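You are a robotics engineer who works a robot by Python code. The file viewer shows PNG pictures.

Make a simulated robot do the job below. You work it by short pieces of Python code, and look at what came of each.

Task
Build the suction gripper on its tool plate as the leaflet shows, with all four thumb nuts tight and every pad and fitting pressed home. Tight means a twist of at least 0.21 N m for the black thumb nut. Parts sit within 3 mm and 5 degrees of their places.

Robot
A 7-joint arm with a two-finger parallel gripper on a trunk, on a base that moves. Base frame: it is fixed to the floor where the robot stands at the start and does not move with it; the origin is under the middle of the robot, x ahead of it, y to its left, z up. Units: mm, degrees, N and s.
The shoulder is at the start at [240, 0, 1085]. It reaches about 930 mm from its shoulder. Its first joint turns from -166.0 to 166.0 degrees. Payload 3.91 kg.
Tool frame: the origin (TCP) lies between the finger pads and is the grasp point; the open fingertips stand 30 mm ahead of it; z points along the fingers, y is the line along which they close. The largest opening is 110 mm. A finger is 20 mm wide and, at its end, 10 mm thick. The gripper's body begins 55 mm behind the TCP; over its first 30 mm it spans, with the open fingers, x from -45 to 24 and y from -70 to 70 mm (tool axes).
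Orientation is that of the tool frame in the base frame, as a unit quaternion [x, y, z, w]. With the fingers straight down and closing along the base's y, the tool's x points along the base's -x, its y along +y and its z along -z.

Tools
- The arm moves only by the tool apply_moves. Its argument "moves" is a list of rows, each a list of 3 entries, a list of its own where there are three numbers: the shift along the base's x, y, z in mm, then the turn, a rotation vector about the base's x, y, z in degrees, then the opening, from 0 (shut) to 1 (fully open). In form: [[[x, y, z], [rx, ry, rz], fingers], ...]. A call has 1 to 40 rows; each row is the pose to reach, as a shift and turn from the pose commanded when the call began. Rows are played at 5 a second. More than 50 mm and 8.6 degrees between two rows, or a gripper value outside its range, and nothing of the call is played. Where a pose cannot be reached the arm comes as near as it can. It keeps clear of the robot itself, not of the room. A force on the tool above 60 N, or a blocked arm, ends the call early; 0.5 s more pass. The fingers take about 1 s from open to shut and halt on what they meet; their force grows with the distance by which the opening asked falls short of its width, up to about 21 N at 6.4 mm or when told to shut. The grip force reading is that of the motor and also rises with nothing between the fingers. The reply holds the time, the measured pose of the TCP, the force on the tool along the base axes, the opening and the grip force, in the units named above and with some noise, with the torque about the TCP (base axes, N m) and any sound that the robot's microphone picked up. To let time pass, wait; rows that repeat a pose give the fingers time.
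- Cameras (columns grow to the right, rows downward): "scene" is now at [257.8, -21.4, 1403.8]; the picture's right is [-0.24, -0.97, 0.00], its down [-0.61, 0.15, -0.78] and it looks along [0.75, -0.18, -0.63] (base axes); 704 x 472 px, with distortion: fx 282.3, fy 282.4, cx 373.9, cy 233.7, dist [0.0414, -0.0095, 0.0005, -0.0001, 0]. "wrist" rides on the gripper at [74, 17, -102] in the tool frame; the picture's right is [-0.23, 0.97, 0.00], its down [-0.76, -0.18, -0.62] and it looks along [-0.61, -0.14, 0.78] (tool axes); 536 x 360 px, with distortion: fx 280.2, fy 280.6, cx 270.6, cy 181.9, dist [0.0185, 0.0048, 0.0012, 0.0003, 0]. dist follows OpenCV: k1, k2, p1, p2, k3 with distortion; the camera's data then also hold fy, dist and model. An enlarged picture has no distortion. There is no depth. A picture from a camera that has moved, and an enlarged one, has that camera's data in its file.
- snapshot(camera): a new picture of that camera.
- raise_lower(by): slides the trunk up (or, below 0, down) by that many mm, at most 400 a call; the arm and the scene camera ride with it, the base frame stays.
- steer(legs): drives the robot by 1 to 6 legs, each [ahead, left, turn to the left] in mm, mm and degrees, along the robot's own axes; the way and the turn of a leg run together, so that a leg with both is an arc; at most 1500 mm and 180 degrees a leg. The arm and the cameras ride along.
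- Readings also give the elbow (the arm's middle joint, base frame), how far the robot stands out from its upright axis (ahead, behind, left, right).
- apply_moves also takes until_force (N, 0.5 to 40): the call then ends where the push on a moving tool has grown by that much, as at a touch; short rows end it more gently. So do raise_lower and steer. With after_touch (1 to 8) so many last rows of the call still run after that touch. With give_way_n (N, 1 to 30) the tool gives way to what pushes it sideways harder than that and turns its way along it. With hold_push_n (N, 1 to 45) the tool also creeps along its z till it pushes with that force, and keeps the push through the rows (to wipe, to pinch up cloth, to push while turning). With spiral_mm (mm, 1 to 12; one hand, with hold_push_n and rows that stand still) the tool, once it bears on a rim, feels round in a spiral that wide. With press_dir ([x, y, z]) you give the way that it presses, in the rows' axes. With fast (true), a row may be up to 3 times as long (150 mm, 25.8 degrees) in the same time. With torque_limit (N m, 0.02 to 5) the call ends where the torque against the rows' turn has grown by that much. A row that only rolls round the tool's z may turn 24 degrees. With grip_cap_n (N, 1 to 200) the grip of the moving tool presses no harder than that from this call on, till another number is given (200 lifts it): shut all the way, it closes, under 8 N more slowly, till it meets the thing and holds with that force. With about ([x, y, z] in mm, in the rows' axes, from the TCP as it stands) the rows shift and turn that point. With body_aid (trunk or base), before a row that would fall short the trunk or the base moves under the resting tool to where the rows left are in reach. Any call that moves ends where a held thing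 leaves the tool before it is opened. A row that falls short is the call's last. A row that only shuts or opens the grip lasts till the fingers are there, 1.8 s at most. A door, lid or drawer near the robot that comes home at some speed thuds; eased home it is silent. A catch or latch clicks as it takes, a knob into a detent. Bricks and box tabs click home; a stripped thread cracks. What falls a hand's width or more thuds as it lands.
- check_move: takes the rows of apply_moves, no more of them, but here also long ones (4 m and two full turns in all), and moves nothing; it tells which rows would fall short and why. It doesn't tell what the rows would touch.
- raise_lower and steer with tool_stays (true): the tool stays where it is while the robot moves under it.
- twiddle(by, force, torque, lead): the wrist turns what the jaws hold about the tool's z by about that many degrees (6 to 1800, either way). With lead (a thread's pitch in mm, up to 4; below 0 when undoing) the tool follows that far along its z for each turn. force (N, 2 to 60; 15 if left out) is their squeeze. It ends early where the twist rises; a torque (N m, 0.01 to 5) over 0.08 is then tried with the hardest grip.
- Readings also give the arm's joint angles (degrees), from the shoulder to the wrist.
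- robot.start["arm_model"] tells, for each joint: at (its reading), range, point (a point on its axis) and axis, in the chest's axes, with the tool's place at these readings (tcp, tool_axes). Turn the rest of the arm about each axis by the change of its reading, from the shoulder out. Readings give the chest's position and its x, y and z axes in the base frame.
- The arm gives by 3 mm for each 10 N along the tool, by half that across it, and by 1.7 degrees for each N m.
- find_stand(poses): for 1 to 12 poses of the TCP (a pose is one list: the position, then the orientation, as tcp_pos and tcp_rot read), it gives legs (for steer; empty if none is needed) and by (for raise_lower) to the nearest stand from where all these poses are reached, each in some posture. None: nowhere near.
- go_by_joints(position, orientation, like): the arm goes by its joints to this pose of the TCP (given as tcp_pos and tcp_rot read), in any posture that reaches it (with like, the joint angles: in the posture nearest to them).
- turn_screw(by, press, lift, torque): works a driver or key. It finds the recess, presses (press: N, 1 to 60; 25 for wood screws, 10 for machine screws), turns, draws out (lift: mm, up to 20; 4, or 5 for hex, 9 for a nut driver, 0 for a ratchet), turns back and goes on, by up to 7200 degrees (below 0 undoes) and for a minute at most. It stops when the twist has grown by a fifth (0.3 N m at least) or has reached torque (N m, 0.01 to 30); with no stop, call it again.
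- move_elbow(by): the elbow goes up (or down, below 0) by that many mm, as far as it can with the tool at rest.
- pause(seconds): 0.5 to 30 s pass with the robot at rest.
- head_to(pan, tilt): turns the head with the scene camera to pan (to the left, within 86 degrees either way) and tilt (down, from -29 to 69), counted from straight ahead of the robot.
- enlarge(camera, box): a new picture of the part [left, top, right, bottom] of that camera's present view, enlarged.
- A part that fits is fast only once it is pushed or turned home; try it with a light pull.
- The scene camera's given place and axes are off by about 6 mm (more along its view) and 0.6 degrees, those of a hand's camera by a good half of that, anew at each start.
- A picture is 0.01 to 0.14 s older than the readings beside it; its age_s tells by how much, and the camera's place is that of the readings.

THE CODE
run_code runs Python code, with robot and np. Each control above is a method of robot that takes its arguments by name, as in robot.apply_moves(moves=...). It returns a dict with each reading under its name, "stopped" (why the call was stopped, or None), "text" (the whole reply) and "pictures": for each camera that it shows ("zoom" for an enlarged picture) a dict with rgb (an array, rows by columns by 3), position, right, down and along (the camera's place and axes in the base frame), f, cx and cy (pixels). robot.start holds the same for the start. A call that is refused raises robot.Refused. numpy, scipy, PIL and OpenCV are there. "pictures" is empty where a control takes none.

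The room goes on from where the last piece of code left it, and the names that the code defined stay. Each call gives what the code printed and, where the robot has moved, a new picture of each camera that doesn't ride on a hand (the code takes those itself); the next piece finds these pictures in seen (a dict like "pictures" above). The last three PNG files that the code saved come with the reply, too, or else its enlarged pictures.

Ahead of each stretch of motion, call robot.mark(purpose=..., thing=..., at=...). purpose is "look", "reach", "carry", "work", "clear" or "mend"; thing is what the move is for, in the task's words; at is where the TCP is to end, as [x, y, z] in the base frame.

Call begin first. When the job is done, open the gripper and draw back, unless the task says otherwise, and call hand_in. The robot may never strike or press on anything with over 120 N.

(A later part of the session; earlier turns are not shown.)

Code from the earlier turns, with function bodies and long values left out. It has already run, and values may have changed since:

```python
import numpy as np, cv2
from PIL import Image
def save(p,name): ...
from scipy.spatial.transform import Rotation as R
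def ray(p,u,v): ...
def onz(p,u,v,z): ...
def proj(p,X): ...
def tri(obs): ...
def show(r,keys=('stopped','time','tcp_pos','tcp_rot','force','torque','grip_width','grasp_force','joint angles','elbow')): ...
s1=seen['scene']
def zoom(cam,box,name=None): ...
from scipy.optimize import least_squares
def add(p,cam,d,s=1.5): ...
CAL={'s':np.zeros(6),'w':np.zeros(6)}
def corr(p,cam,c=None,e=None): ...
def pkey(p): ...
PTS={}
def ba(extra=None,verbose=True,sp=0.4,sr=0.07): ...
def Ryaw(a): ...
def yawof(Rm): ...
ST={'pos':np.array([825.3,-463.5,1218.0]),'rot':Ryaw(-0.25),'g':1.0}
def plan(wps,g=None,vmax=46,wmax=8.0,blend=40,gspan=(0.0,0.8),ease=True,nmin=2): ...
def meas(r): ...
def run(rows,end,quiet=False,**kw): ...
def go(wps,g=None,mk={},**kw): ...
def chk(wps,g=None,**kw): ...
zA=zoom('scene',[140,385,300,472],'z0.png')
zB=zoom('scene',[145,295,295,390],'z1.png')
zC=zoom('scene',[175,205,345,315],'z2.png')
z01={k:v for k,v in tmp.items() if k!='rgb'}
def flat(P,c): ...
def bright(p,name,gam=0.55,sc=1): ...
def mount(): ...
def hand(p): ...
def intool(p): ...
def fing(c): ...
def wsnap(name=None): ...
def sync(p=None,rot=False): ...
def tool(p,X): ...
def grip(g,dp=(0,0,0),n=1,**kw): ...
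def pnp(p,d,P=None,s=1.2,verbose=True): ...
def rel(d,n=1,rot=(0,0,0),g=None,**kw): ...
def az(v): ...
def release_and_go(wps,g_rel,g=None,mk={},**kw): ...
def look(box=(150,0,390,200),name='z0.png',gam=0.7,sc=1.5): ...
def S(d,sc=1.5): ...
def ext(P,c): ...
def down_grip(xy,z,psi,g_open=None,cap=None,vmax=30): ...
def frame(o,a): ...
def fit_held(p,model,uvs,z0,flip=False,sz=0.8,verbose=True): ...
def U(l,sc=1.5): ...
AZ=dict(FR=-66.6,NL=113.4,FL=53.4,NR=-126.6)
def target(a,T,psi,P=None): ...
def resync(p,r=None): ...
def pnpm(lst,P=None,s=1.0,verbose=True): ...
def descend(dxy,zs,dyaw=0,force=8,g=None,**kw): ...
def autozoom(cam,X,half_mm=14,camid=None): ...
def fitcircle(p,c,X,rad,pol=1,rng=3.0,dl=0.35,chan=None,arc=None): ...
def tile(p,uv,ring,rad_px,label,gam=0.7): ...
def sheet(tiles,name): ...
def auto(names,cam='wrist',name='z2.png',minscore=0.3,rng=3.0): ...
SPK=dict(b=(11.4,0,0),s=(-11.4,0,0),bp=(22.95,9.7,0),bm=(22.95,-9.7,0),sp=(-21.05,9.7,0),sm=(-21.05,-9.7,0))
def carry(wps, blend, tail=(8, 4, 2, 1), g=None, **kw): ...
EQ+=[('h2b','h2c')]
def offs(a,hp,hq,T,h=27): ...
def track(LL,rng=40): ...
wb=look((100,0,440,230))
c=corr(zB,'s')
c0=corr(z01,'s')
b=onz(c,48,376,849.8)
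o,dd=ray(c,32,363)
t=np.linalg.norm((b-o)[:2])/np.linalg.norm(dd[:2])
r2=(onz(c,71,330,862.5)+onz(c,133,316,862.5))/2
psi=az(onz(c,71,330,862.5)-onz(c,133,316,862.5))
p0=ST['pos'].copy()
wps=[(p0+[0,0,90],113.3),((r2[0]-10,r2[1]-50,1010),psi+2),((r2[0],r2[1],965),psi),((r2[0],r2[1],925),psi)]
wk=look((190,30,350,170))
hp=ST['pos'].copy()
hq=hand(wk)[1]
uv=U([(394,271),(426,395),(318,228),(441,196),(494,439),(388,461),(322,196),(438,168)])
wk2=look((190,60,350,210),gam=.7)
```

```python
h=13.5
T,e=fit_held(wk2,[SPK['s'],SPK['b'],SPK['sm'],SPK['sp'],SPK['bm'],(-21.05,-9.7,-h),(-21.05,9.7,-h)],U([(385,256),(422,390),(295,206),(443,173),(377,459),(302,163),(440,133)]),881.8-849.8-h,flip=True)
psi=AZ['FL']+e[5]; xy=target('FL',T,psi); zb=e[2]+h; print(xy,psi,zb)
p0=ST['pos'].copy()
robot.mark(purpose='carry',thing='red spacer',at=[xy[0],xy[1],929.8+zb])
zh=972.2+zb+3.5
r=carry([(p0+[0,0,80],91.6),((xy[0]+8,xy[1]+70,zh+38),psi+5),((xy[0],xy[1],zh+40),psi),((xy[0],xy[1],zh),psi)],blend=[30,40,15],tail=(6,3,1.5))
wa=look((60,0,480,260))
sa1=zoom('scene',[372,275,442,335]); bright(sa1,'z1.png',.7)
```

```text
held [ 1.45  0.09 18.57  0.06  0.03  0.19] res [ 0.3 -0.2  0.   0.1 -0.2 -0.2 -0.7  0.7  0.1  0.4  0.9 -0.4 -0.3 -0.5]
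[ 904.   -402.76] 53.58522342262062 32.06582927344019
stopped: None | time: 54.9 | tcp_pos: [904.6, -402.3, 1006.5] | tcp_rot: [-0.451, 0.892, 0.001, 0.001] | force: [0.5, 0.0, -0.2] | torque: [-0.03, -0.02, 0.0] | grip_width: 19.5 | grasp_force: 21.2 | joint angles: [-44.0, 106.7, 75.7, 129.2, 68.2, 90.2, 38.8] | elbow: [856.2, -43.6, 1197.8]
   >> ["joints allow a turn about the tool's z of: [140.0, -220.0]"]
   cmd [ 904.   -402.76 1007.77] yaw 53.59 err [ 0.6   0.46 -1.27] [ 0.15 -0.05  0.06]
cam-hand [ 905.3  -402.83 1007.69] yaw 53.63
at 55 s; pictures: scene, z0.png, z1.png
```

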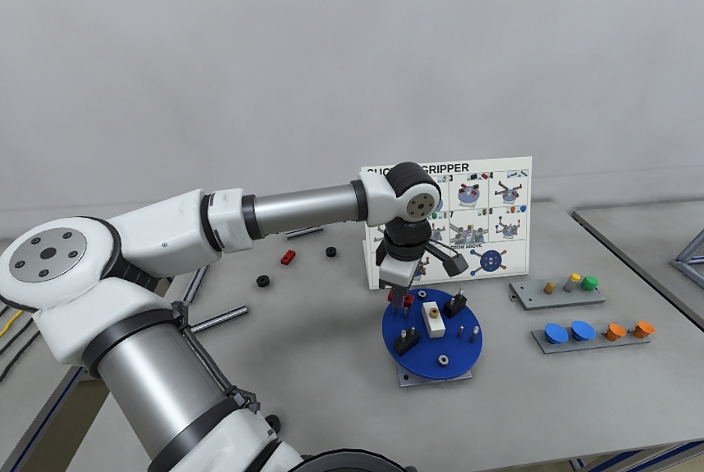

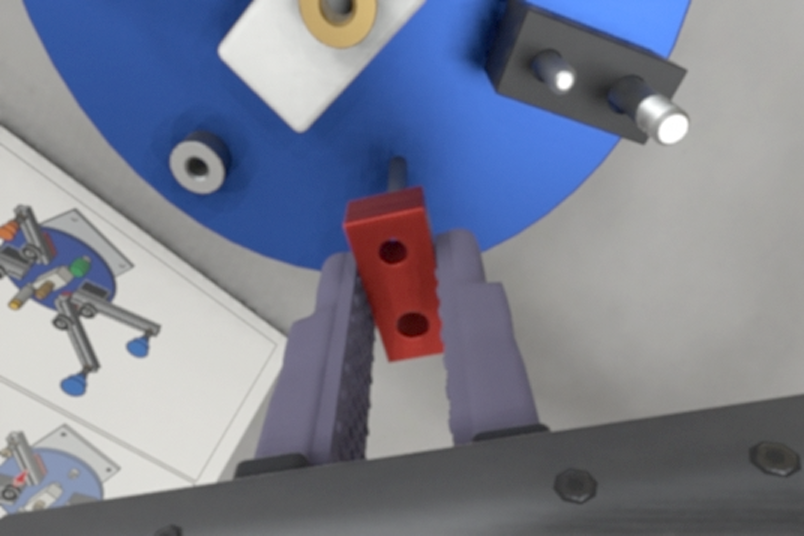

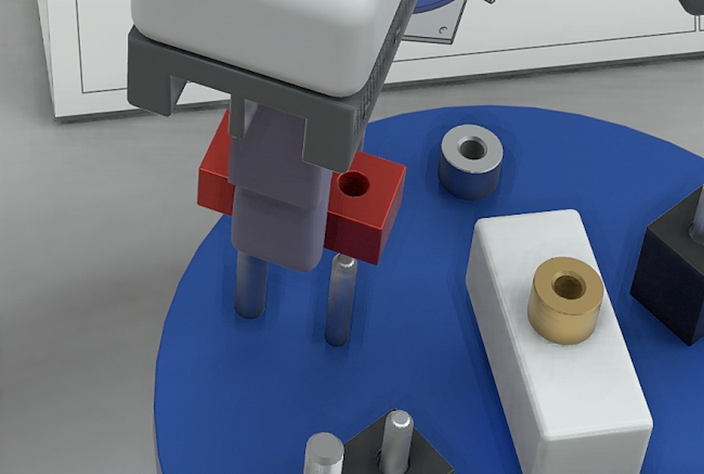

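```python
LL=auto(['Sf','stNL','pNL'],minscore=.6)
add(sa1,'s',dict(Sf=(472,147),Wp=(568,285),pFL=(345,259),pNL=(399,417),stNL=(324,445),h3s=(353,184),h3c=(405,166),h3d=(382,230)),1.5)
wa3=look((190,60,350,210),'z0.png')
add(wa3,'w',S(dict(h3s=(385,256),h3c=(295,206),h3d=(443,173))),1.0)
EQ+=[('h3s','h3c'),('h3s','h3d')]
for p,d in LL: add(p,'w',d,1.5)
_=ba(ext,verbose=False,sp=1.0,sr=0.08); print(CAL)
hp,hq,ee=pnpm(LL,s=1.5)
d,dy=offs('FL',hp,hq,T,h)
print('tri hole',PTS['h3s'],PTS['pFL']-PTS['h3s'],hq.inv().apply(PTS['h3s']-hp),T([SPK['s']]))
```

```text
cam-hand [ 905.3  -402.83 1007.69] yaw 53.63
{'s': array([  0.02,   1.97, -11.47,  -0.37,  -0.11,  -0.07]), 'w': array([ 0.66, -1.96, -0.72, -0.3 , -0.28, -0.13])}
pnp e [-0.34 -0.26 -0.88 -0.01  0.01 -0.02] hand [ 904.96 -403.12 1006.78] yaw 53.61 res [-0.  -0.5 -0.2 -0.6  0.3  0.8]
stud off [-1.07  0.28 -1.94] pin off [ -0.85   0.27 -13.94] dyaw -0.03
tri hole [ 897.18 -413.39  988.33] [ -0.79   0.36 -27.57] [12.93  0.13 18.42] [[12.85  0.12 18.56]]
at 55 s; pictures: z2.png, z0.png
```

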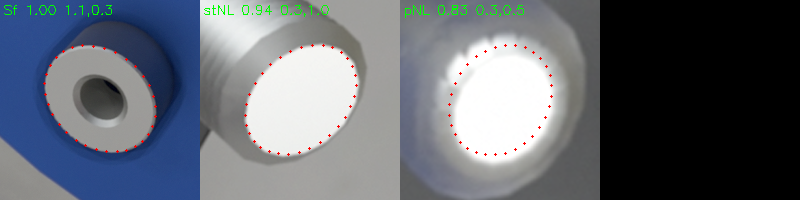

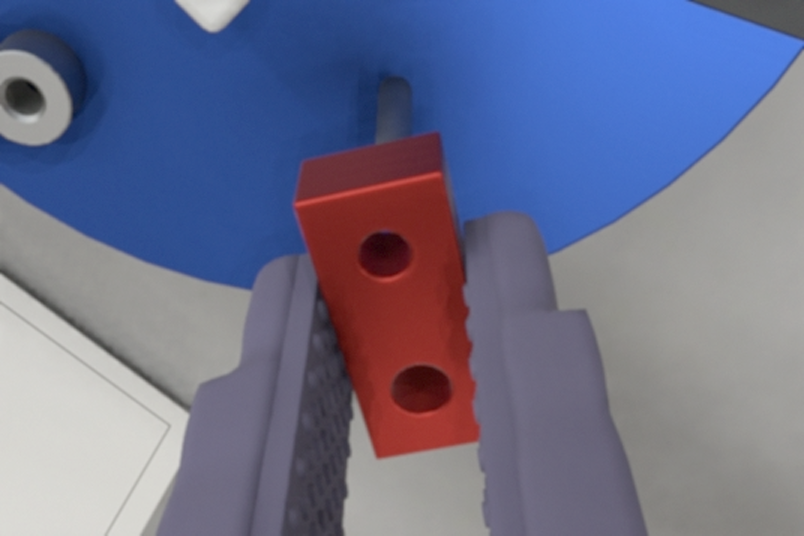

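```python
def blank():
    Image.fromarray(np.zeros((8,8,3),np.uint8)).save('z2.png')
ST['pos']=hp
r=descend((-0.6,0.15),[1005.5,1003.5,1001.5,998,995.5,994],force=8)
L2=track(LL); hp,hq,ee=pnpm(L2,s=1.5); d,dy=offs('FL',hp,hq,T,h); blank()
```

```text
stopped: None | time: 56.4 | tcp_pos: [904.5, -401.9, 994.8] | tcp_rot: [-0.451, 0.892, 0.001, 0.001] | force: [-0.1, -0.3, -0.2] | torque: [0.01, 0.02, -0.04] | grip_width: 19.5 | grasp_force: 21.0 | joint angles: [-44.1, 105.9, 77.3, 130.1, 69.7, 89.3, 38.5] | elbow: [861.3, -43.4, 1193.0]
   >> ["joints allow a turn about the tool's z of: [140.0, -210.0]"]
   cmd [ 904.36 -402.97  994.  ] yaw 53.59 err [0.14 1.07 0.8 ] [ 0.15 -0.05  0.06]
Sf 0.99 [-0.9  1. ]; stNL 0.99 [-0.3  0.3]; pNL 1.00 [-0.4  0.4]; 
pnp e [ 0.33 -0.78  0.92 -0.02 -0.01 -0.03] hand [ 904.16 -402.16  994.29] yaw 53.62 res [-0.6 -0.4 -0.1 -0.5  0.4  0.9]
stud off [-0.25 -0.7  10.56] pin off [-0.03 -0.71 -1.44] dyaw -0.03
at 56 s; pictures: scene, z2.png
```

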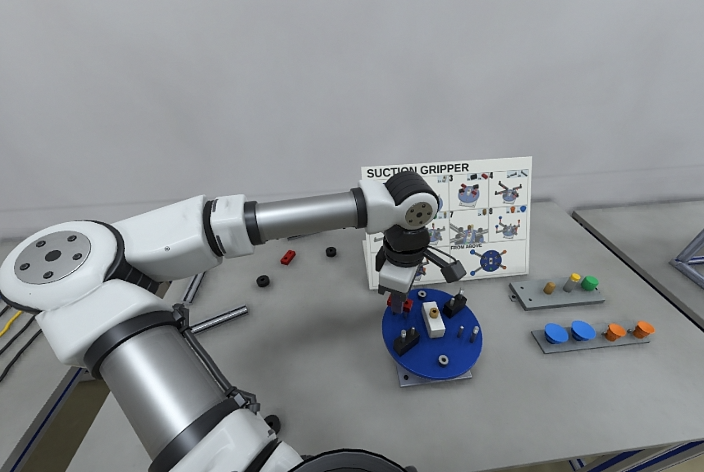

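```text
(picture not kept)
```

```python
ST['pos']=hp
r=descend((0.0,-0.8),[993.7,992,990,986,978,970,966,963.5,961.5,959.5],force=10)
wb=look((100,0,440,230))
sb=zoom('scene',[372,275,442,335]); bright(sb,'z1.png',.7)
```

```text
stopped: None | time: 58.9 | tcp_pos: [903.5, -403.1, 961.3] | tcp_rot: [-0.451, 0.892, 0.0, 0.001] | force: [1.5, 0.4, 5.1] | torque: [-0.05, 0.02, 0.0] | grip_width: 19.5 | grasp_force: 21.0 | joint angles: [-43.5, 104.1, 82.0, 131.8, 74.2, 86.6, 37.4] | elbow: [865.7, -44.4, 1176.6]
   >> ["joints allow a turn about the tool's z of: [140.0, -210.0]"]
   cmd [ 904.16 -402.96  959.5 ] yaw 53.59 err [-0.66 -0.14  1.8 ] [ 0.05 -0.1   0.06]
cam-hand [ 902.98 -402.68  960.79] yaw 53.73
at 59 s; pictures: scene, z0.png, z1.png
```

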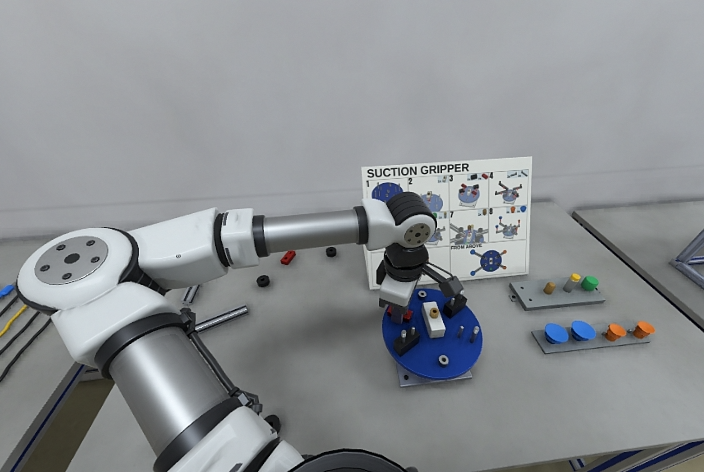

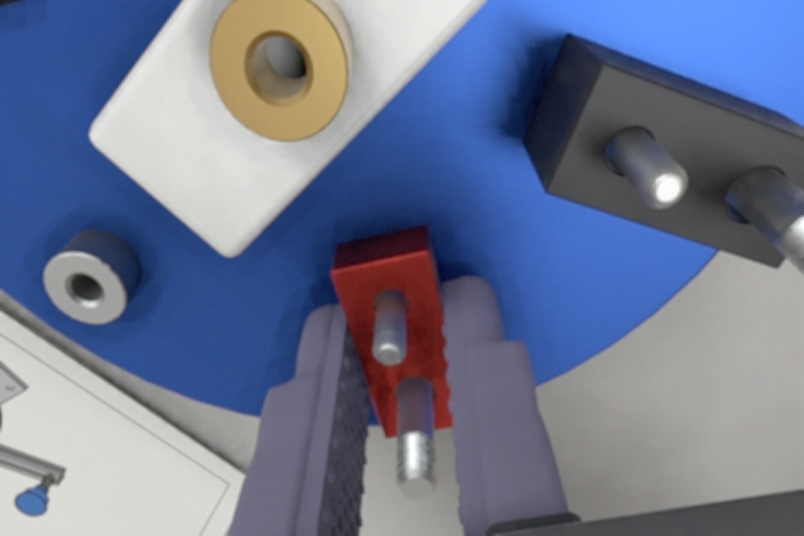

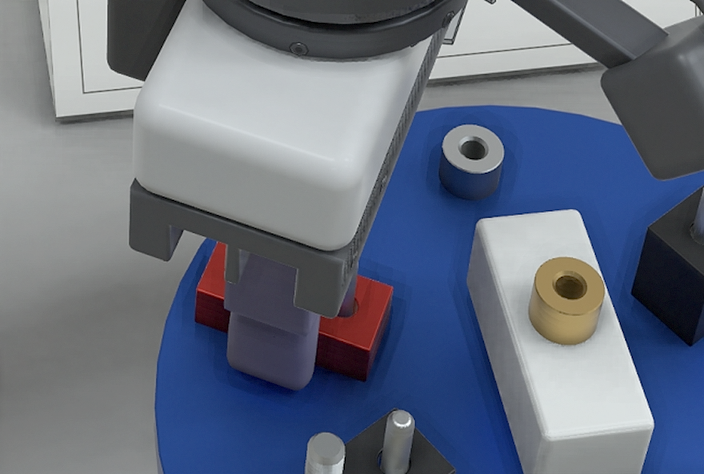

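```python
add(wb,'w',S(dict(Wp=(279,68),Sf=(86,288),pNL=(668,189),pFL=(389,353),stFL=(416,486))),1.0)
EQ+=[]; _=ba(ext,verbose=False,sp=1.0,sr=0.08); print(CAL)
c=corr(zC,'s'); b_=onz(c,455,227,863.3); s_=onz(c,472,204,863.3); r1=(b_+s_)/2; psi=az(b_-s_)-180; print(b_,s_,psi)
print('leaflet',onz(corr(s1,'s'),370,290,850),onz(corr(s1,'s'),363,240,850))
p0=ST['pos'].copy()
wps=[(p0+[0,0,85],53.6),((965,-250,1040),25),((r1[0]-25,r1[1]-5,985),psi+2),((r1[0],r1[1],960),psi),((r1[0],r1[1],925),psi)]
ST['g']=36/110; r=chk(wps,blend=[30,60,30,15])
if 'every row' in r['text']:
    robot.mark(purpose='clear',thing='red spacer',at=(p0+[0,0,70]).tolist())
    r=grip(36/110)
    robot.mark(purpose='reach',thing='second red spacer',at=[r1[0],r1[1],883])
    r=go(wps,blend=[30,60,30,15])
    wk=look((190,30,350,170))
```

```text
{'s': array([ -0.12,   2.19, -11.52,  -0.36,  -0.1 ,  -0.09]), 'w': array([ 0.64, -2.01, -0.74, -0.33, -0.27, -0.14])}
[1195.62 -174.17  863.3 ] [1215.49 -185.3   863.3 ] -29.271951825929875
leaflet [1040.57 -375.18  850.  ] [1233.03 -398.24  850.  ]
15 rows: would fall short: row 13, 14, 15 (row 13: joint 7 at its end (1 is at the shoulder); short by 23.0 mm and 3.0 degrees; another posture of the arm reaches the last pose; with body_aid the robot looks for a place from which the rows are in reach)
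at 59 s; pictures: scene
```

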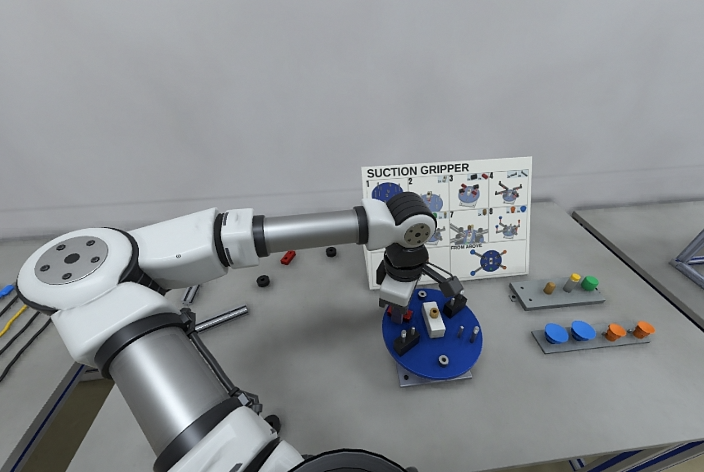

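```python
ARM={}
for n,p,uvb,uvs,uvt in [('aF',zC,(503,113),(471,121),(585,50)),('L2',zC,(60,353),(46,387),(100,177)),('L1',zB,(389,94),(441,73),(80,148)),('aN',zA,(284,355),(342,376),(73,267))]:
    c=corr(p,'s'); b=onz(c,*uvb,869.5); s=onz(c,*uvs,869.5); t=PTS[n+'t']
    ARM[n]=(b,s,t); print(n,b,s,t,'az',az(t-s).round(1),az(b-s).round(1),'len',np.linalg.norm((t-b)[:2]).round(1))
def chklong(poses):
    rows=[]
    for P,a in poses:
        rows.append([(np.array(P,float)-ST['pos']).tolist(),[0,0,float(a-yawof_un())],ST['g']])
    r=robot.check_move(moves=rows); print(r['text']); return r
def yawof_un(): return ST.get('psi',yawof(ST['rot']))
_=chklong([((904,-403,1040),53.6),((1000,-220,1040),110),((1205,-180,960),150.7),((1205,-180,883),150.7),((1000,-220,1060),180),((827,-505,1050),233.4),((827,-505,962),233.4),((827,-505,1060),233.4),((1000,-220,1060),260),((1290,-225,950),285),((1290,-225,883),285)])
```

```text
aF [1301.49 -209.57  869.5 ] [1297.6  -186.98  869.5 ] [1312.72 -273.94  905.91] az -80.1 -80.2 len 65.3
L2 [1136.03   47.22  869.5 ] [1111.24   48.91  869.5 ] [1247.54   35.29  905.91] az -5.7 -3.9 len 112.1
L1 [1041.12  -53.15  869.5 ] [1047.79  -75.45  869.5 ] [1012.47   54.13  905.91] az 105.2 106.6 len 111.0
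aN [777.88 -56.87 869.5 ] [766.9  -77.19 869.5 ] [807.67   1.73 905.9 ] az 62.7 61.6 len 65.7
every row is in reach
at 59 s; pictures: scene
```

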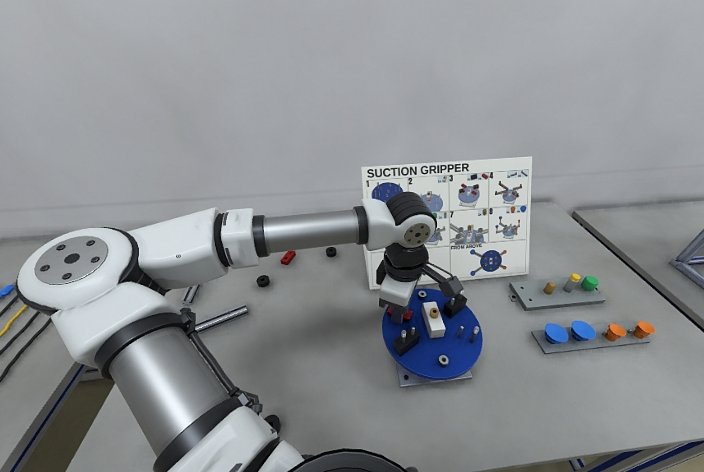

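```python
psi=150.7
wps=[(p0+[0,0,85],53.6),((965,-250,1040),95),((r1[0]-25,r1[1]-5,985),psi-2),((r1[0],r1[1],960),psi),((r1[0],r1[1],925),psi)]
robot.mark(purpose='clear',thing='red spacer',at=(p0+[0,0,70]).tolist())
r=grip(36/110)
robot.mark(purpose='reach',thing='second red spacer',at=[r1[0],r1[1],883])
r=go(wps,blend=[30,60,30,15])
wk=look((190,30,350,170))
wfull=wsnap('z1.png')
```

```text
stopped: None | time: 60.0 | tcp_pos: [903.5, -403.2, 961.3] | tcp_rot: [-0.451, 0.892, 0.001, 0.001] | force: [-1.3, 0.3, 0.9] | torque: [-0.01, -0.02, 0.02] | grip_width: 35.3 | grasp_force: 0.0 | joint angles: [-43.5, 104.1, 81.9, 131.8, 74.1, 86.7, 37.4] | elbow: [865.7, -44.4, 1176.6]
   >> ['mean force: [0.0, 0.1, 0.03]', "joints allow a turn about the tool's z of: [140.0, -210.0]"]
   cmd [ 904.16 -402.96  959.5 ] yaw 53.59 err [-0.66 -0.24  1.8 ] [ 0.15 -0.05  0.06]
stopped: None | time: 64.1 | tcp_pos: [1204.3, -179.5, 926.1] | tcp_rot: [0.968, -0.252, 0.001, 0.001] | force: [-0.1, -0.6, -0.1] | torque: [0.01, -0.01, -0.02] | grip_width: 35.3 | grasp_force: 0.1 | joint angles: [-43.0, 100.4, 97.6, 71.5, 77.6, 86.1, 1.4] | elbow: [868.4, -38.5, 1144.7]
   >> ["joints allow a turn about the tool's z of: [170.0, -190.0]"]
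   cmd [1205.56 -179.73  925.  ] yaw 150.70 err [-1.26  0.23  1.1 ] [-0.14 -0.08  0.12]
cam-hand [1204.59 -180.82  924.06] yaw 150.87
at 64 s; pictures: scene, z0.png, z1.png
```

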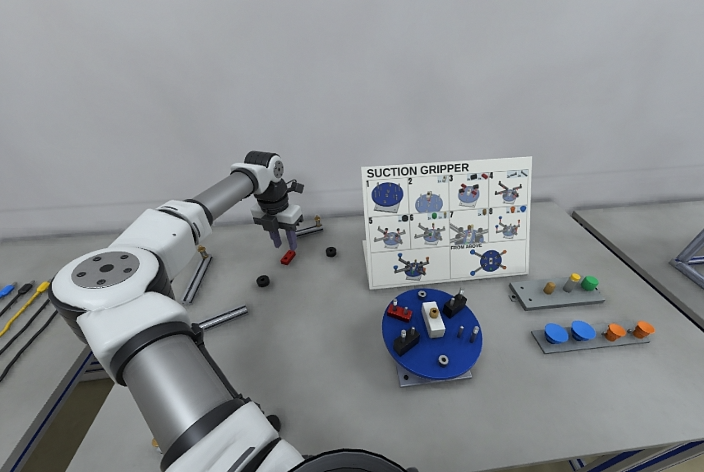

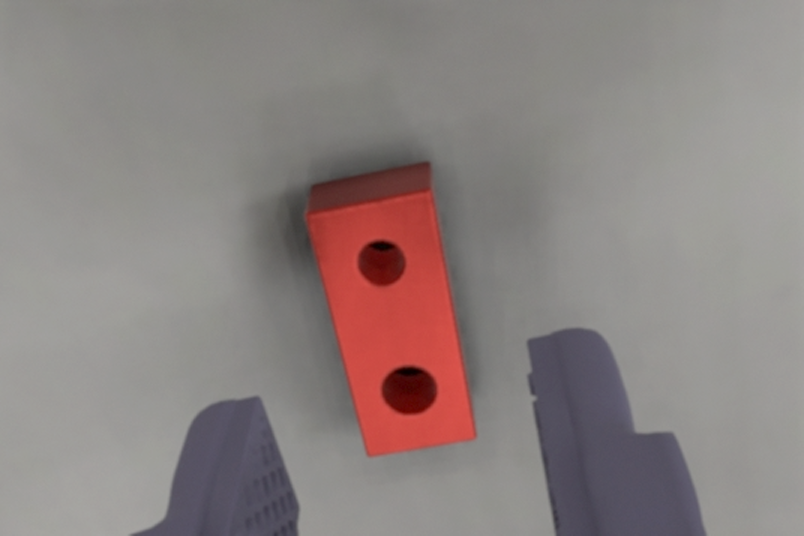

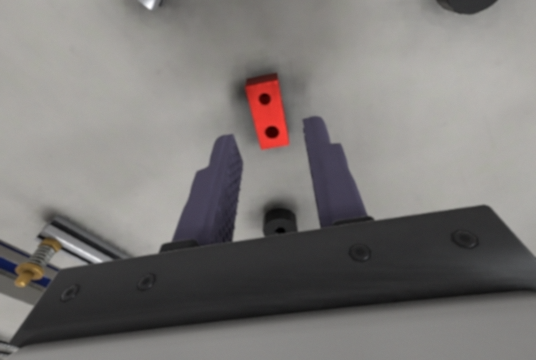

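```python
def fit_held(p,model,uvs,z0,flip=False,sz=0.8,verbose=True,free=False):
    ps=p if isinstance(p,list) else [p]*len(model)
    ts=[intool(q) for q in ps]; X=np.array(model,float); uv=np.array(uvs,float)
    B=R.from_euler('x',180,degrees=True) if not flip else R.from_euler('y',180,degrees=True)
    def T(e,X): return (R.from_rotvec(e[3:],degrees=True)*B).apply(X)+e[:3]
    def res(e):
        P=T(e,X); pr=np.array([proj(t,x)[0] for t,x in zip(ts,P)])
        return np.concatenate([((pr-uv)/1.2).ravel(),[e[1]/(50 if free else 1),(e[2]-z0)/sz,e[3]/.3,e[4]/(.3 if free else .5),e[5]/(50 if free else 1)]])
    e=least_squares(res,[0,0,z0,0,0,0]).x
    if verbose: print('held',e,'res',(res(e)[:-5]*1.2).round(1))
    return lambda X: T(e,np.array(X,float)),e
resync(wk); hp=ST['pos'].copy(); hq=hand(wk)[1]
uv=U([(382,263),(409,390),(307,216),(433,190),(477,438),(368,457),(312,184),(430,162)])
T,e=fit_held(wk,[SPK['s'],SPK['b'],SPK['sm'],SPK['sp'],SPK['bp'],SPK['bm'],(-21.05,-9.7,-h),(-21.05,9.7,-h)],uv,hp[2]-849.8-h,flip=True,sz=1.5,free=True)
c_=hp+hq.apply(T([(0,0,0)]))[0]; psi=yawof(hq)-e[5]; print(c_,psi)
ST['rot']=Ryaw(yawof(hq))
r=down_grip(c_[:2]+[0.7,-0.5],hp[2]-e[2]+19.3,psi,vmax=22)
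wk2=look((190,60,350,210),gam=.7)
```

```text
held [ 0.12 -1.91 61.93  0.07  0.03  2.08] res [-0.1  0.1  0.4  0.2 -0.3 -0.7 -0.7  0.3 -0.3  0.4  0.2 -0.3  0.5  0.5  0.4 -0.5]
[1205.49 -178.71  863.15] 148.79465147354514
stopped: None | time: 65.9 | tcp_pos: [1206.1, -177.7, 882.2] | tcp_rot: [0.963, -0.271, 0.001, 0.001] | force: [0.1, -0.3, 0.4] | torque: [0.0, 0.02, -0.01] | grip_width: 19.7 | grasp_force: 20.9 | joint angles: [-42.9, 97.1, 99.8, 71.8, 80.0, 82.9, 3.4] | elbow: [871.4, -38.4, 1123.8]
   >> ["joints allow a turn about the tool's z of: [160.0, -180.0]"]
   cmd [1206.19 -179.21  882.45] yaw 148.79 err [-0.09  1.51 -0.25] [-0.14 -0.08 -0.23]
cam-hand [1204.75 -177.95  882.29] yaw 148.69
at 66 s; pictures: scene, z0.png
```

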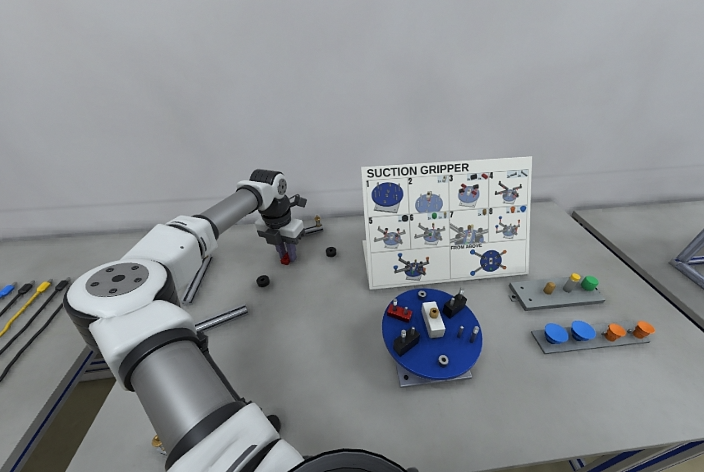

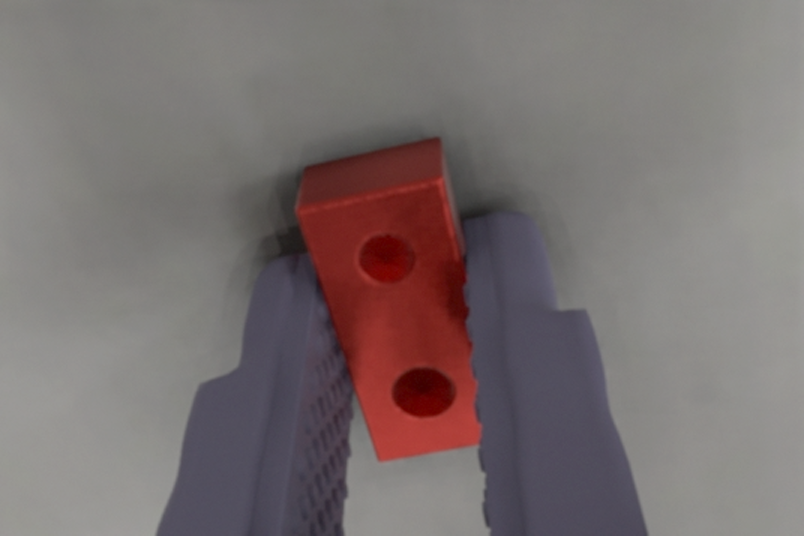

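```python
T,e=fit_held(wk2,[SPK['s'],SPK['b'],SPK['sm'],SPK['sp'],SPK['bm'],(-21.05,-9.7,-h),(-21.05,9.7,-h)],U([(387,259),(424,392),(297,211),(444,177),(379,461),(304,168),(441,138)]),882.2-849.8-h,flip=True)
psi=AZ['NR']+360+e[5]; xy=target('NR',T,psi); zb=e[2]+h; print(xy,psi,zb)
p0=ST['pos'].copy()
robot.mark(purpose='carry',thing='second red spacer',at=[xy[0],xy[1],929.8+zb])
zh=972.2+zb+3.5
r=carry([(p0+[0,0,70],148.8),((960,-255,1045),185),((xy[0],xy[1],1050),psi),((xy[0],xy[1],zh),psi)],blend=[30,70,18],tail=(6,3,1.5))
wa=look((60,0,480,260))
sa1=zoom('scene',[430,295,500,365]); bright(sa1,'z1.png',.7)
LL=auto(['Sn','stFR','pFR'],minscore=.6)
```

```text
held [ 0.56  0.13 19.14  0.08 -0.02 -0.02] res [ 0.1  0.3 -0.1  0.4 -0.  -0.5 -0.7  1.   0.3  0.4  0.9 -0.7 -0.4 -0.9]
[ 827.19 -505.93] 233.38102341828534 32.64037207109888
stopped: None | time: 70.1 | tcp_pos: [827.1, -503.4, 1006.7] | tcp_rot: [0.894, 0.449, -0.001, 0.0] | force: [0.2, 0.1, 0.2] | torque: [0.01, -0.01, 0.0] | grip_width: 19.6 | grasp_force: 20.9 | joint angles: [-25.0, 112.5, 77.8, 130.1, 65.0, 84.3, -159.8] | elbow: [897.9, -148.7, 1232.5]
   >> ["joints allow a turn about the tool's z of: [340.0, -10.0]"]
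   cmd [ 827.19 -505.93 1008.34] yaw -126.62 err [-0.09  2.53 -1.64] [-0.05  0.1  -0.05]
cam-hand [ 827.47 -504.23 1006.59] yaw -126.67
at 70 s; pictures: scene, z0.png, z1.png, z2.png
```

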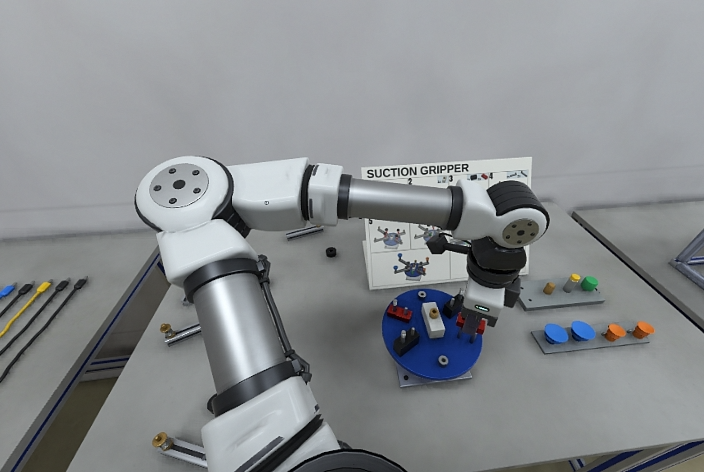

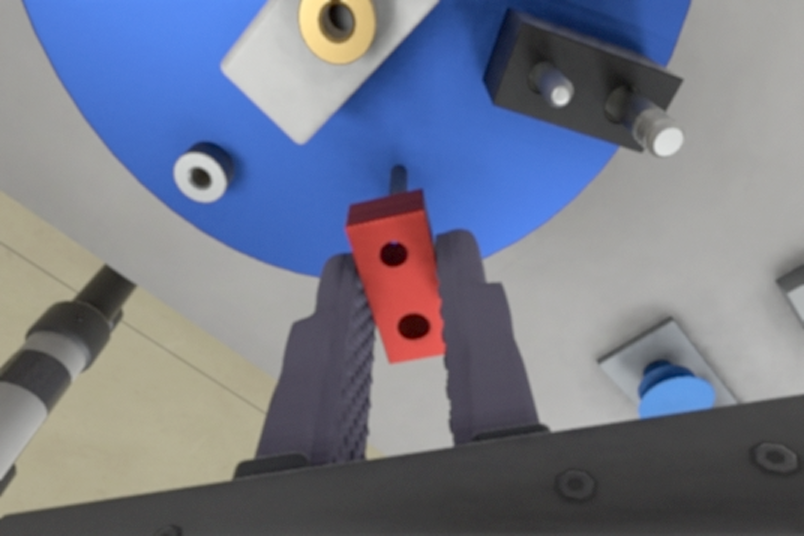

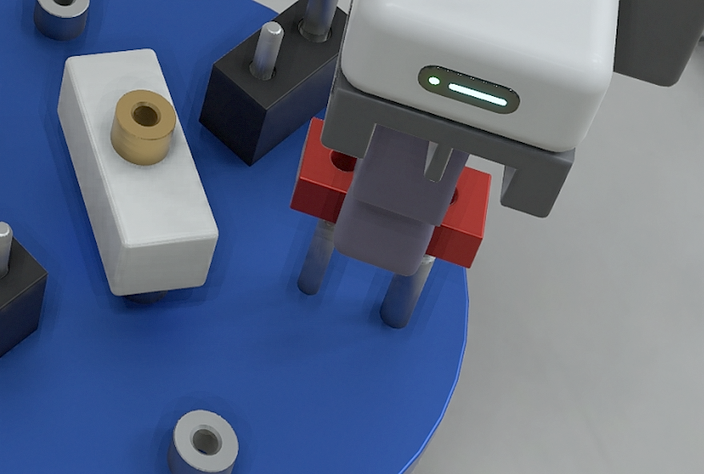

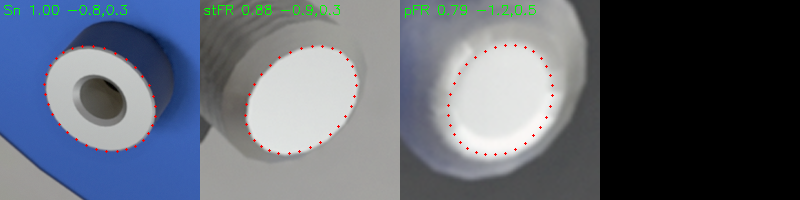

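```python
add(sa1,'s',dict(Wp=(146,115),Sn=(206,440),pFR=(273,28),h4c=(298,178),h4d=(313,118)),1.5)
wa3=look((190,60,350,210),'z0.png')
add(wa3,'w',S(dict(h4c=(297,211),h4d=(444,177))),1.0)
add(wa,'w',S(dict(Wp=(337,21))),1.0)
EQ+=[('h4d','h4c')]
for p,d in LL: add(p,'w',d,1.5)
_=ba(ext,verbose=False,sp=1.0,sr=0.08); print(CAL)
hp,hq,ee=pnpm(LL,s=1.5)
d,dy=offs('NR',hp,hq,T,h)
print('tri',hq.inv().apply(PTS['h4c']-hp),T([SPK['sm']]),hq.inv().apply(PTS['h4d']-hp),T([SPK['sp']]))
```

```text
cam-hand [ 827.47 -504.23 1006.59] yaw -126.67
{'s': array([ -0.02,   1.98, -11.61,  -0.38,  -0.11,  -0.07]), 'w': array([ 0.63, -1.96, -0.77, -0.31, -0.26, -0.14])}
pnp e [ 0.82 -0.29  0.14 -0.   -0.01  0.01] hand [ 828.3  -504.54 1006.72] yaw -126.66 res [-0.1  0.2 -0.3  0.1  0.5 -0.3]
stud off [-1.15 -1.42 -1.46] pin off [ -1.01  -1.39 -13.47] dyaw 0.04
tri [21.31 -9.77 19.81] [[21.6  -9.58 19.13]] [21.45  9.91 19.78] [[21.61  9.82 19.16]]
at 70 s; pictures: z0.png
```

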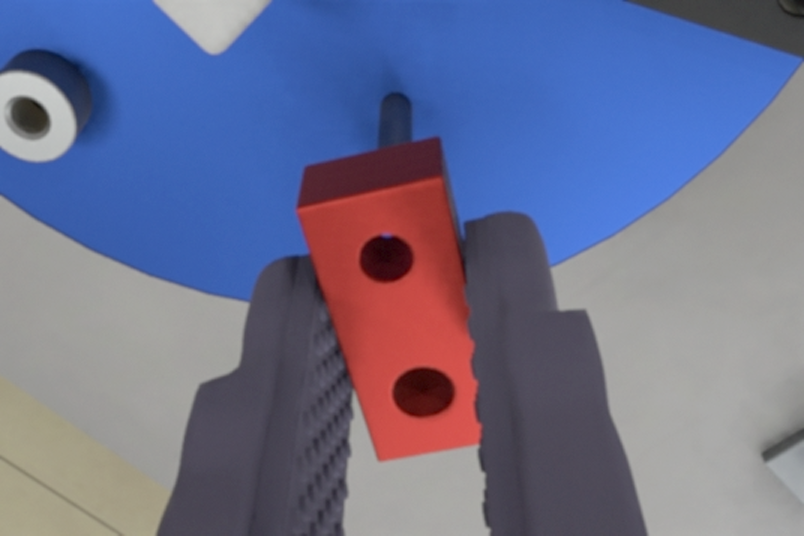

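```python
ST['pos']=hp
r=descend((-0.8,-1.4),[1006.5,1005.5,1003.8,1002,998.5,996,994.7],force=8)
L2=track(LL); hp,hq,ee=pnpm(L2,s=1.5); d,dy=offs('NR',hp,hq,T,h); blank()
```

```text
stopped: None | time: 72.0 | tcp_pos: [825.9, -505.7, 997.5] | tcp_rot: [0.893, 0.451, 0.001, -0.001] | force: [3.0, 2.5, 1.9] | torque: [0.05, -0.09, 0.06] | grip_width: 19.6 | grasp_force: 20.8 | joint angles: [-24.2, 112.4, 79.5, 130.7, 66.3, 83.2, -160.8] | elbow: [902.9, -153.1, 1229.9]
   >> ["joints allow a turn about the tool's z of: [340.0, -10.0]"]
   cmd [ 827.5  -505.94  994.7 ] yaw -126.62 err [-1.6   0.24  2.8 ] [ 0.15 -0.05  0.21]
Sn 1.00 [-1.1 -1.1]; stFR 0.99 [-1.  -1.2]; pFR 1.00 [-1.  -1.1]; 
pnp e [ 0.99  1.03 -0.14  0.02 -0.01 -0.  ] hand [ 826.48 -506.11  996.26] yaw -126.55 res [-0.2 -0.1 -0.1 -0.4  0.2  0.3]
stud off [0.53 0.14 9.04] pin off [ 0.7   0.14 -3.05] dyaw -0.07
at 72 s; pictures: scene, z2.png
```

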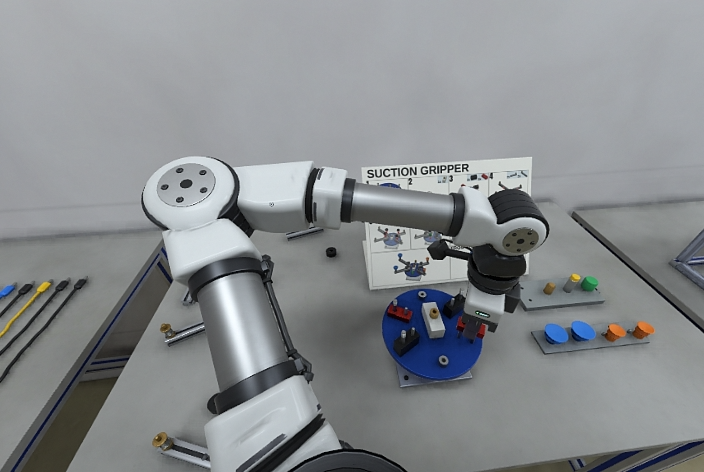

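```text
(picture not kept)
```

```python
ST['pos']=hp
r=descend((1.25,0.7),[996,994.5,992.5,990.5,986.5,979,971,967,964.5,962.5,961],force=10)
wb=look((100,0,440,230))
sb=zoom('scene',[430,295,500,365]); bright(sb,'z1.png',.7)
```

```text
stopped: None | time: 74.7 | tcp_pos: [827.1, -505.7, 961.5] | tcp_rot: [0.893, 0.45, 0.0, -0.001] | force: [-1.1, 0.3, 5.5] | torque: [0.07, -0.07, 0.02] | grip_width: 19.6 | grasp_force: 20.9 | joint angles: [-23.3, 110.3, 84.5, 132.1, 71.1, 80.5, -161.8] | elbow: [907.9, -156.3, 1218.2]
   >> ["joints allow a turn about the tool's z of: [340.0, -10.0]"]
   cmd [ 827.73 -505.41  961.  ] yaw -126.62 err [-0.63 -0.29  0.5 ] [0.1  0.05 0.11]
cam-hand [ 827.44 -507.26  961.99] yaw -126.62
at 75 s; pictures: scene, z0.png, z1.png
```

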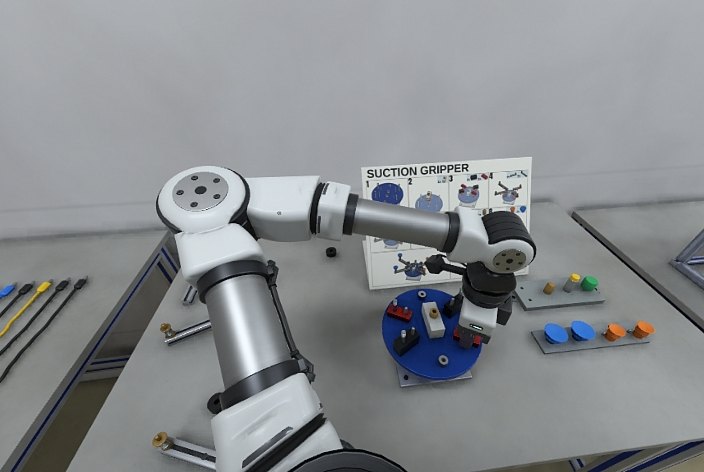

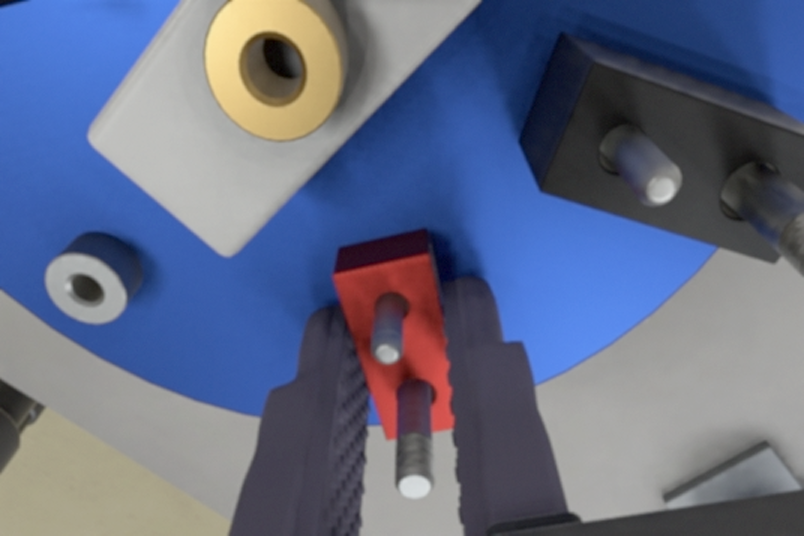

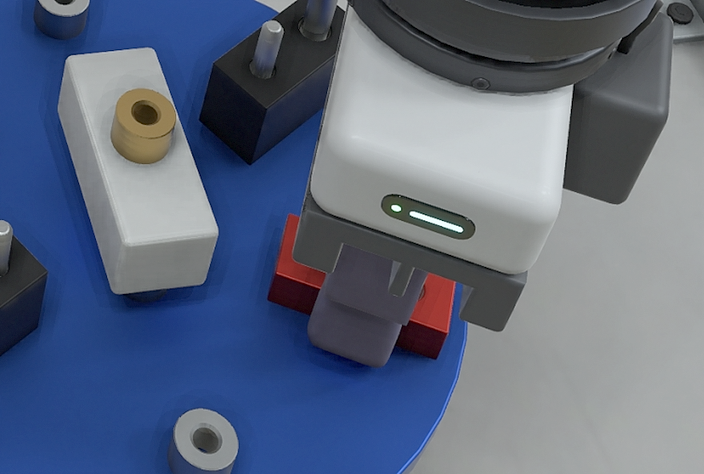

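```python
add(wb,'w',S(dict(Wp=(273,68),Sn=(87,289),pFR=(660,190),pNR=(387,353),stNR=(414,486))),1.0)
_=ba(ext,verbose=False,sp=1.0,sr=0.08); print(CAL)
ST['psi']=233.4
_=chklong([((827,-505,1060),233.4),((1000,-220,1060),260),((1285,-214,960),280),((1302.4,-214.5,925),280),((1302.4,-214.5,883),280),((1302.4,-214.5,930),280)])
_=chklong([((827,-505,1060),233.4),((1000,-220,1060),260),((1285,-214,960),280),((1308,-214.5,925),280),((1308,-214.5,883),280),((1308,-214.5,930),280)])
print(robot.find_stand(poses=[[1305,-214,883]+Ryaw(280).as_quat().tolist(),[1305,-214,940]+Ryaw(280).as_quat().tolist()]))
```

```text
{'s': array([  0.01,   1.89, -11.63,  -0.39,  -0.11,  -0.08]), 'w': array([ 0.64, -1.88, -0.8 , -0.28, -0.26, -0.15])}
every row is in reach
every row is in reach
{'stopped': None, 'text': 'legs: [[150.0, 0.0, 0.0]]\nby: 0.0', 'legs': [[150.0, 0.0, 0.0]], 'by': 0.0, 'pictures': {}}
at 75 s; pictures: scene
```

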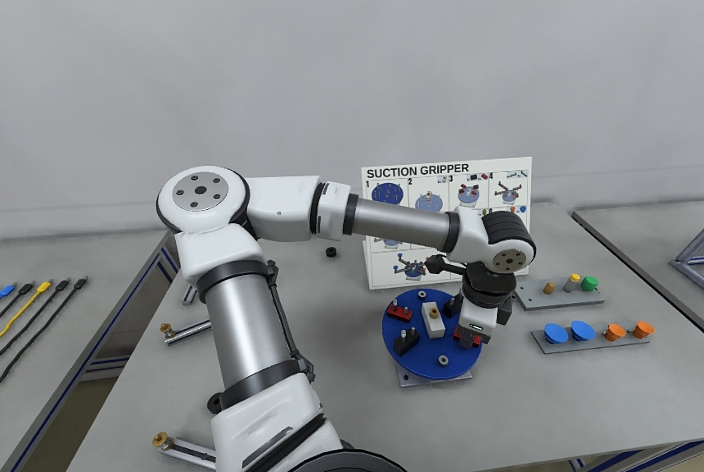

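```python
b,s,t=ARM['aF']; u=(t-s)[:2]/np.linalg.norm((t-s)[:2]); gp=b[:2]+4*u; psi=az(u)+360; print(gp,psi)
p0=ST['pos'].copy()
wps=[(p0+[0,0,90],233.4),((960,-240,1050),255),((gp[0]-25,gp[1],985),psi-1),((gp[0],gp[1],955),psi),((gp[0],gp[1],928),psi)]
robot.mark(purpose='clear',thing='second red spacer',at=(p0+[0,0,70]).tolist())
r=grip(36/110)
robot.mark(purpose='reach',thing='short arm',at=[gp[0],gp[1],883])
r=go(wps,blend=[30,70,30,12],g=40/110)
wk=look((170,0,390,240))
sk=zoom('scene',[270,195,340,255]); bright(sk,'z1.png',.7)
```

```text
[1302.18 -213.51] 279.8647704481424
stopped: None | time: 76.0 | tcp_pos: [827.1, -505.6, 961.5] | tcp_rot: [0.893, 0.449, -0.001, -0.001] | force: [0.0, 0.2, -0.4] | torque: [0.0, 0.0, 0.04] | grip_width: 35.7 | grasp_force: 0.1 | joint angles: [-23.4, 110.3, 84.4, 132.2, 71.0, 80.5, -161.8] | elbow: [911.3, -157.0, 1216.4]
   >> ['mean force: [-0.09, 0.1, 0.3]', "joints allow a turn about the tool's z of: [340.0, -10.0]"]
   cmd [ 827.73 -505.41  961.  ] yaw -126.62 err [-0.63 -0.19  0.5 ] [0.05 0.15 0.01]
stopped: None | time: 80.2 | tcp_pos: [1303.5, -214.1, 926.6] | tcp_rot: [0.644, 0.765, 0.001, -0.002] | force: [-0.4, 0.3, 0.4] | torque: [0.0, 0.01, -0.03] | grip_width: 39.5 | grasp_force: 0.1 | joint angles: [-14.7, 94.3, 93.5, 22.1, 85.3, 92.8, -107.5] | elbow: [940.5, -197.6, 1110.4]
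   >> ["joints allow a turn about the tool's z of: [280.0, -60.0]"]
   cmd [1302.18 -213.51  928.  ] yaw -80.14 err [ 1.32 -0.59 -1.4 ] [ 0.24  0.1  -0.05]
cam-hand [1303.52 -214.58  926.68] yaw -80.00
at 80 s; pictures: scene, z0.png, z1.png
```

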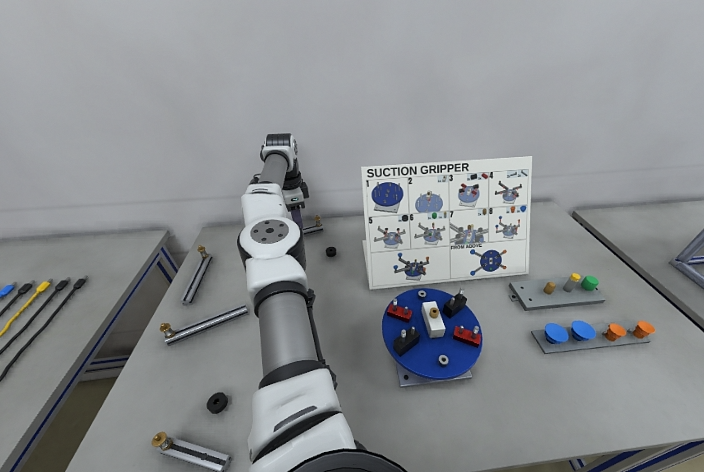

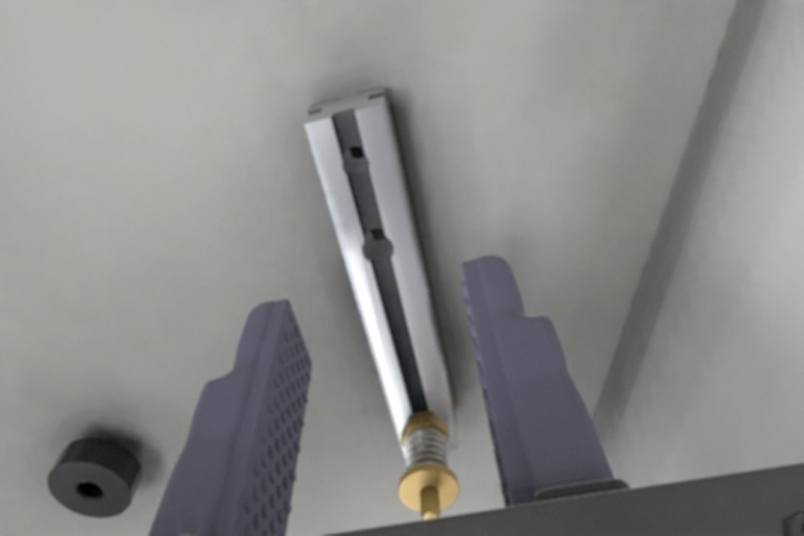

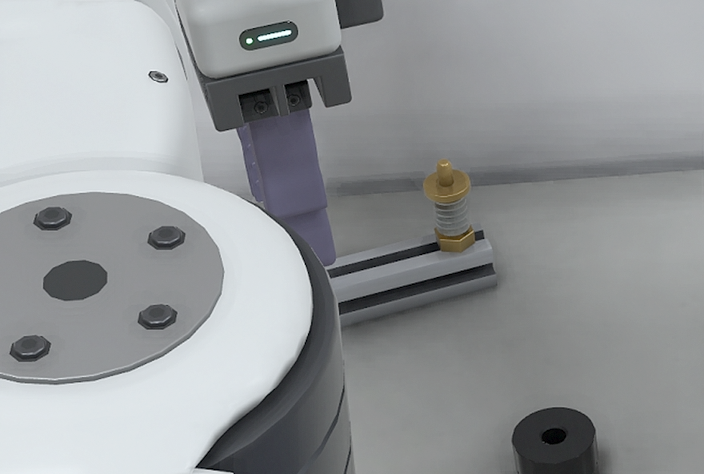

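```python
wk1=look((235,30,325,130),'z0.png',.8)
wk1b=look((280,170,370,240),'z1.png',.8)
wk1c=look((95,185,185,245),'z2.png',.5)
```

```text
cam-hand [1303.52 -214.58  926.68] yaw -80.00
cam-hand [1303.52 -214.58  926.68] yaw -80.00
cam-hand [1303.52 -214.58  926.68] yaw -80.00
at 80 s; pictures: z0.png, z1.png, z2.png
```

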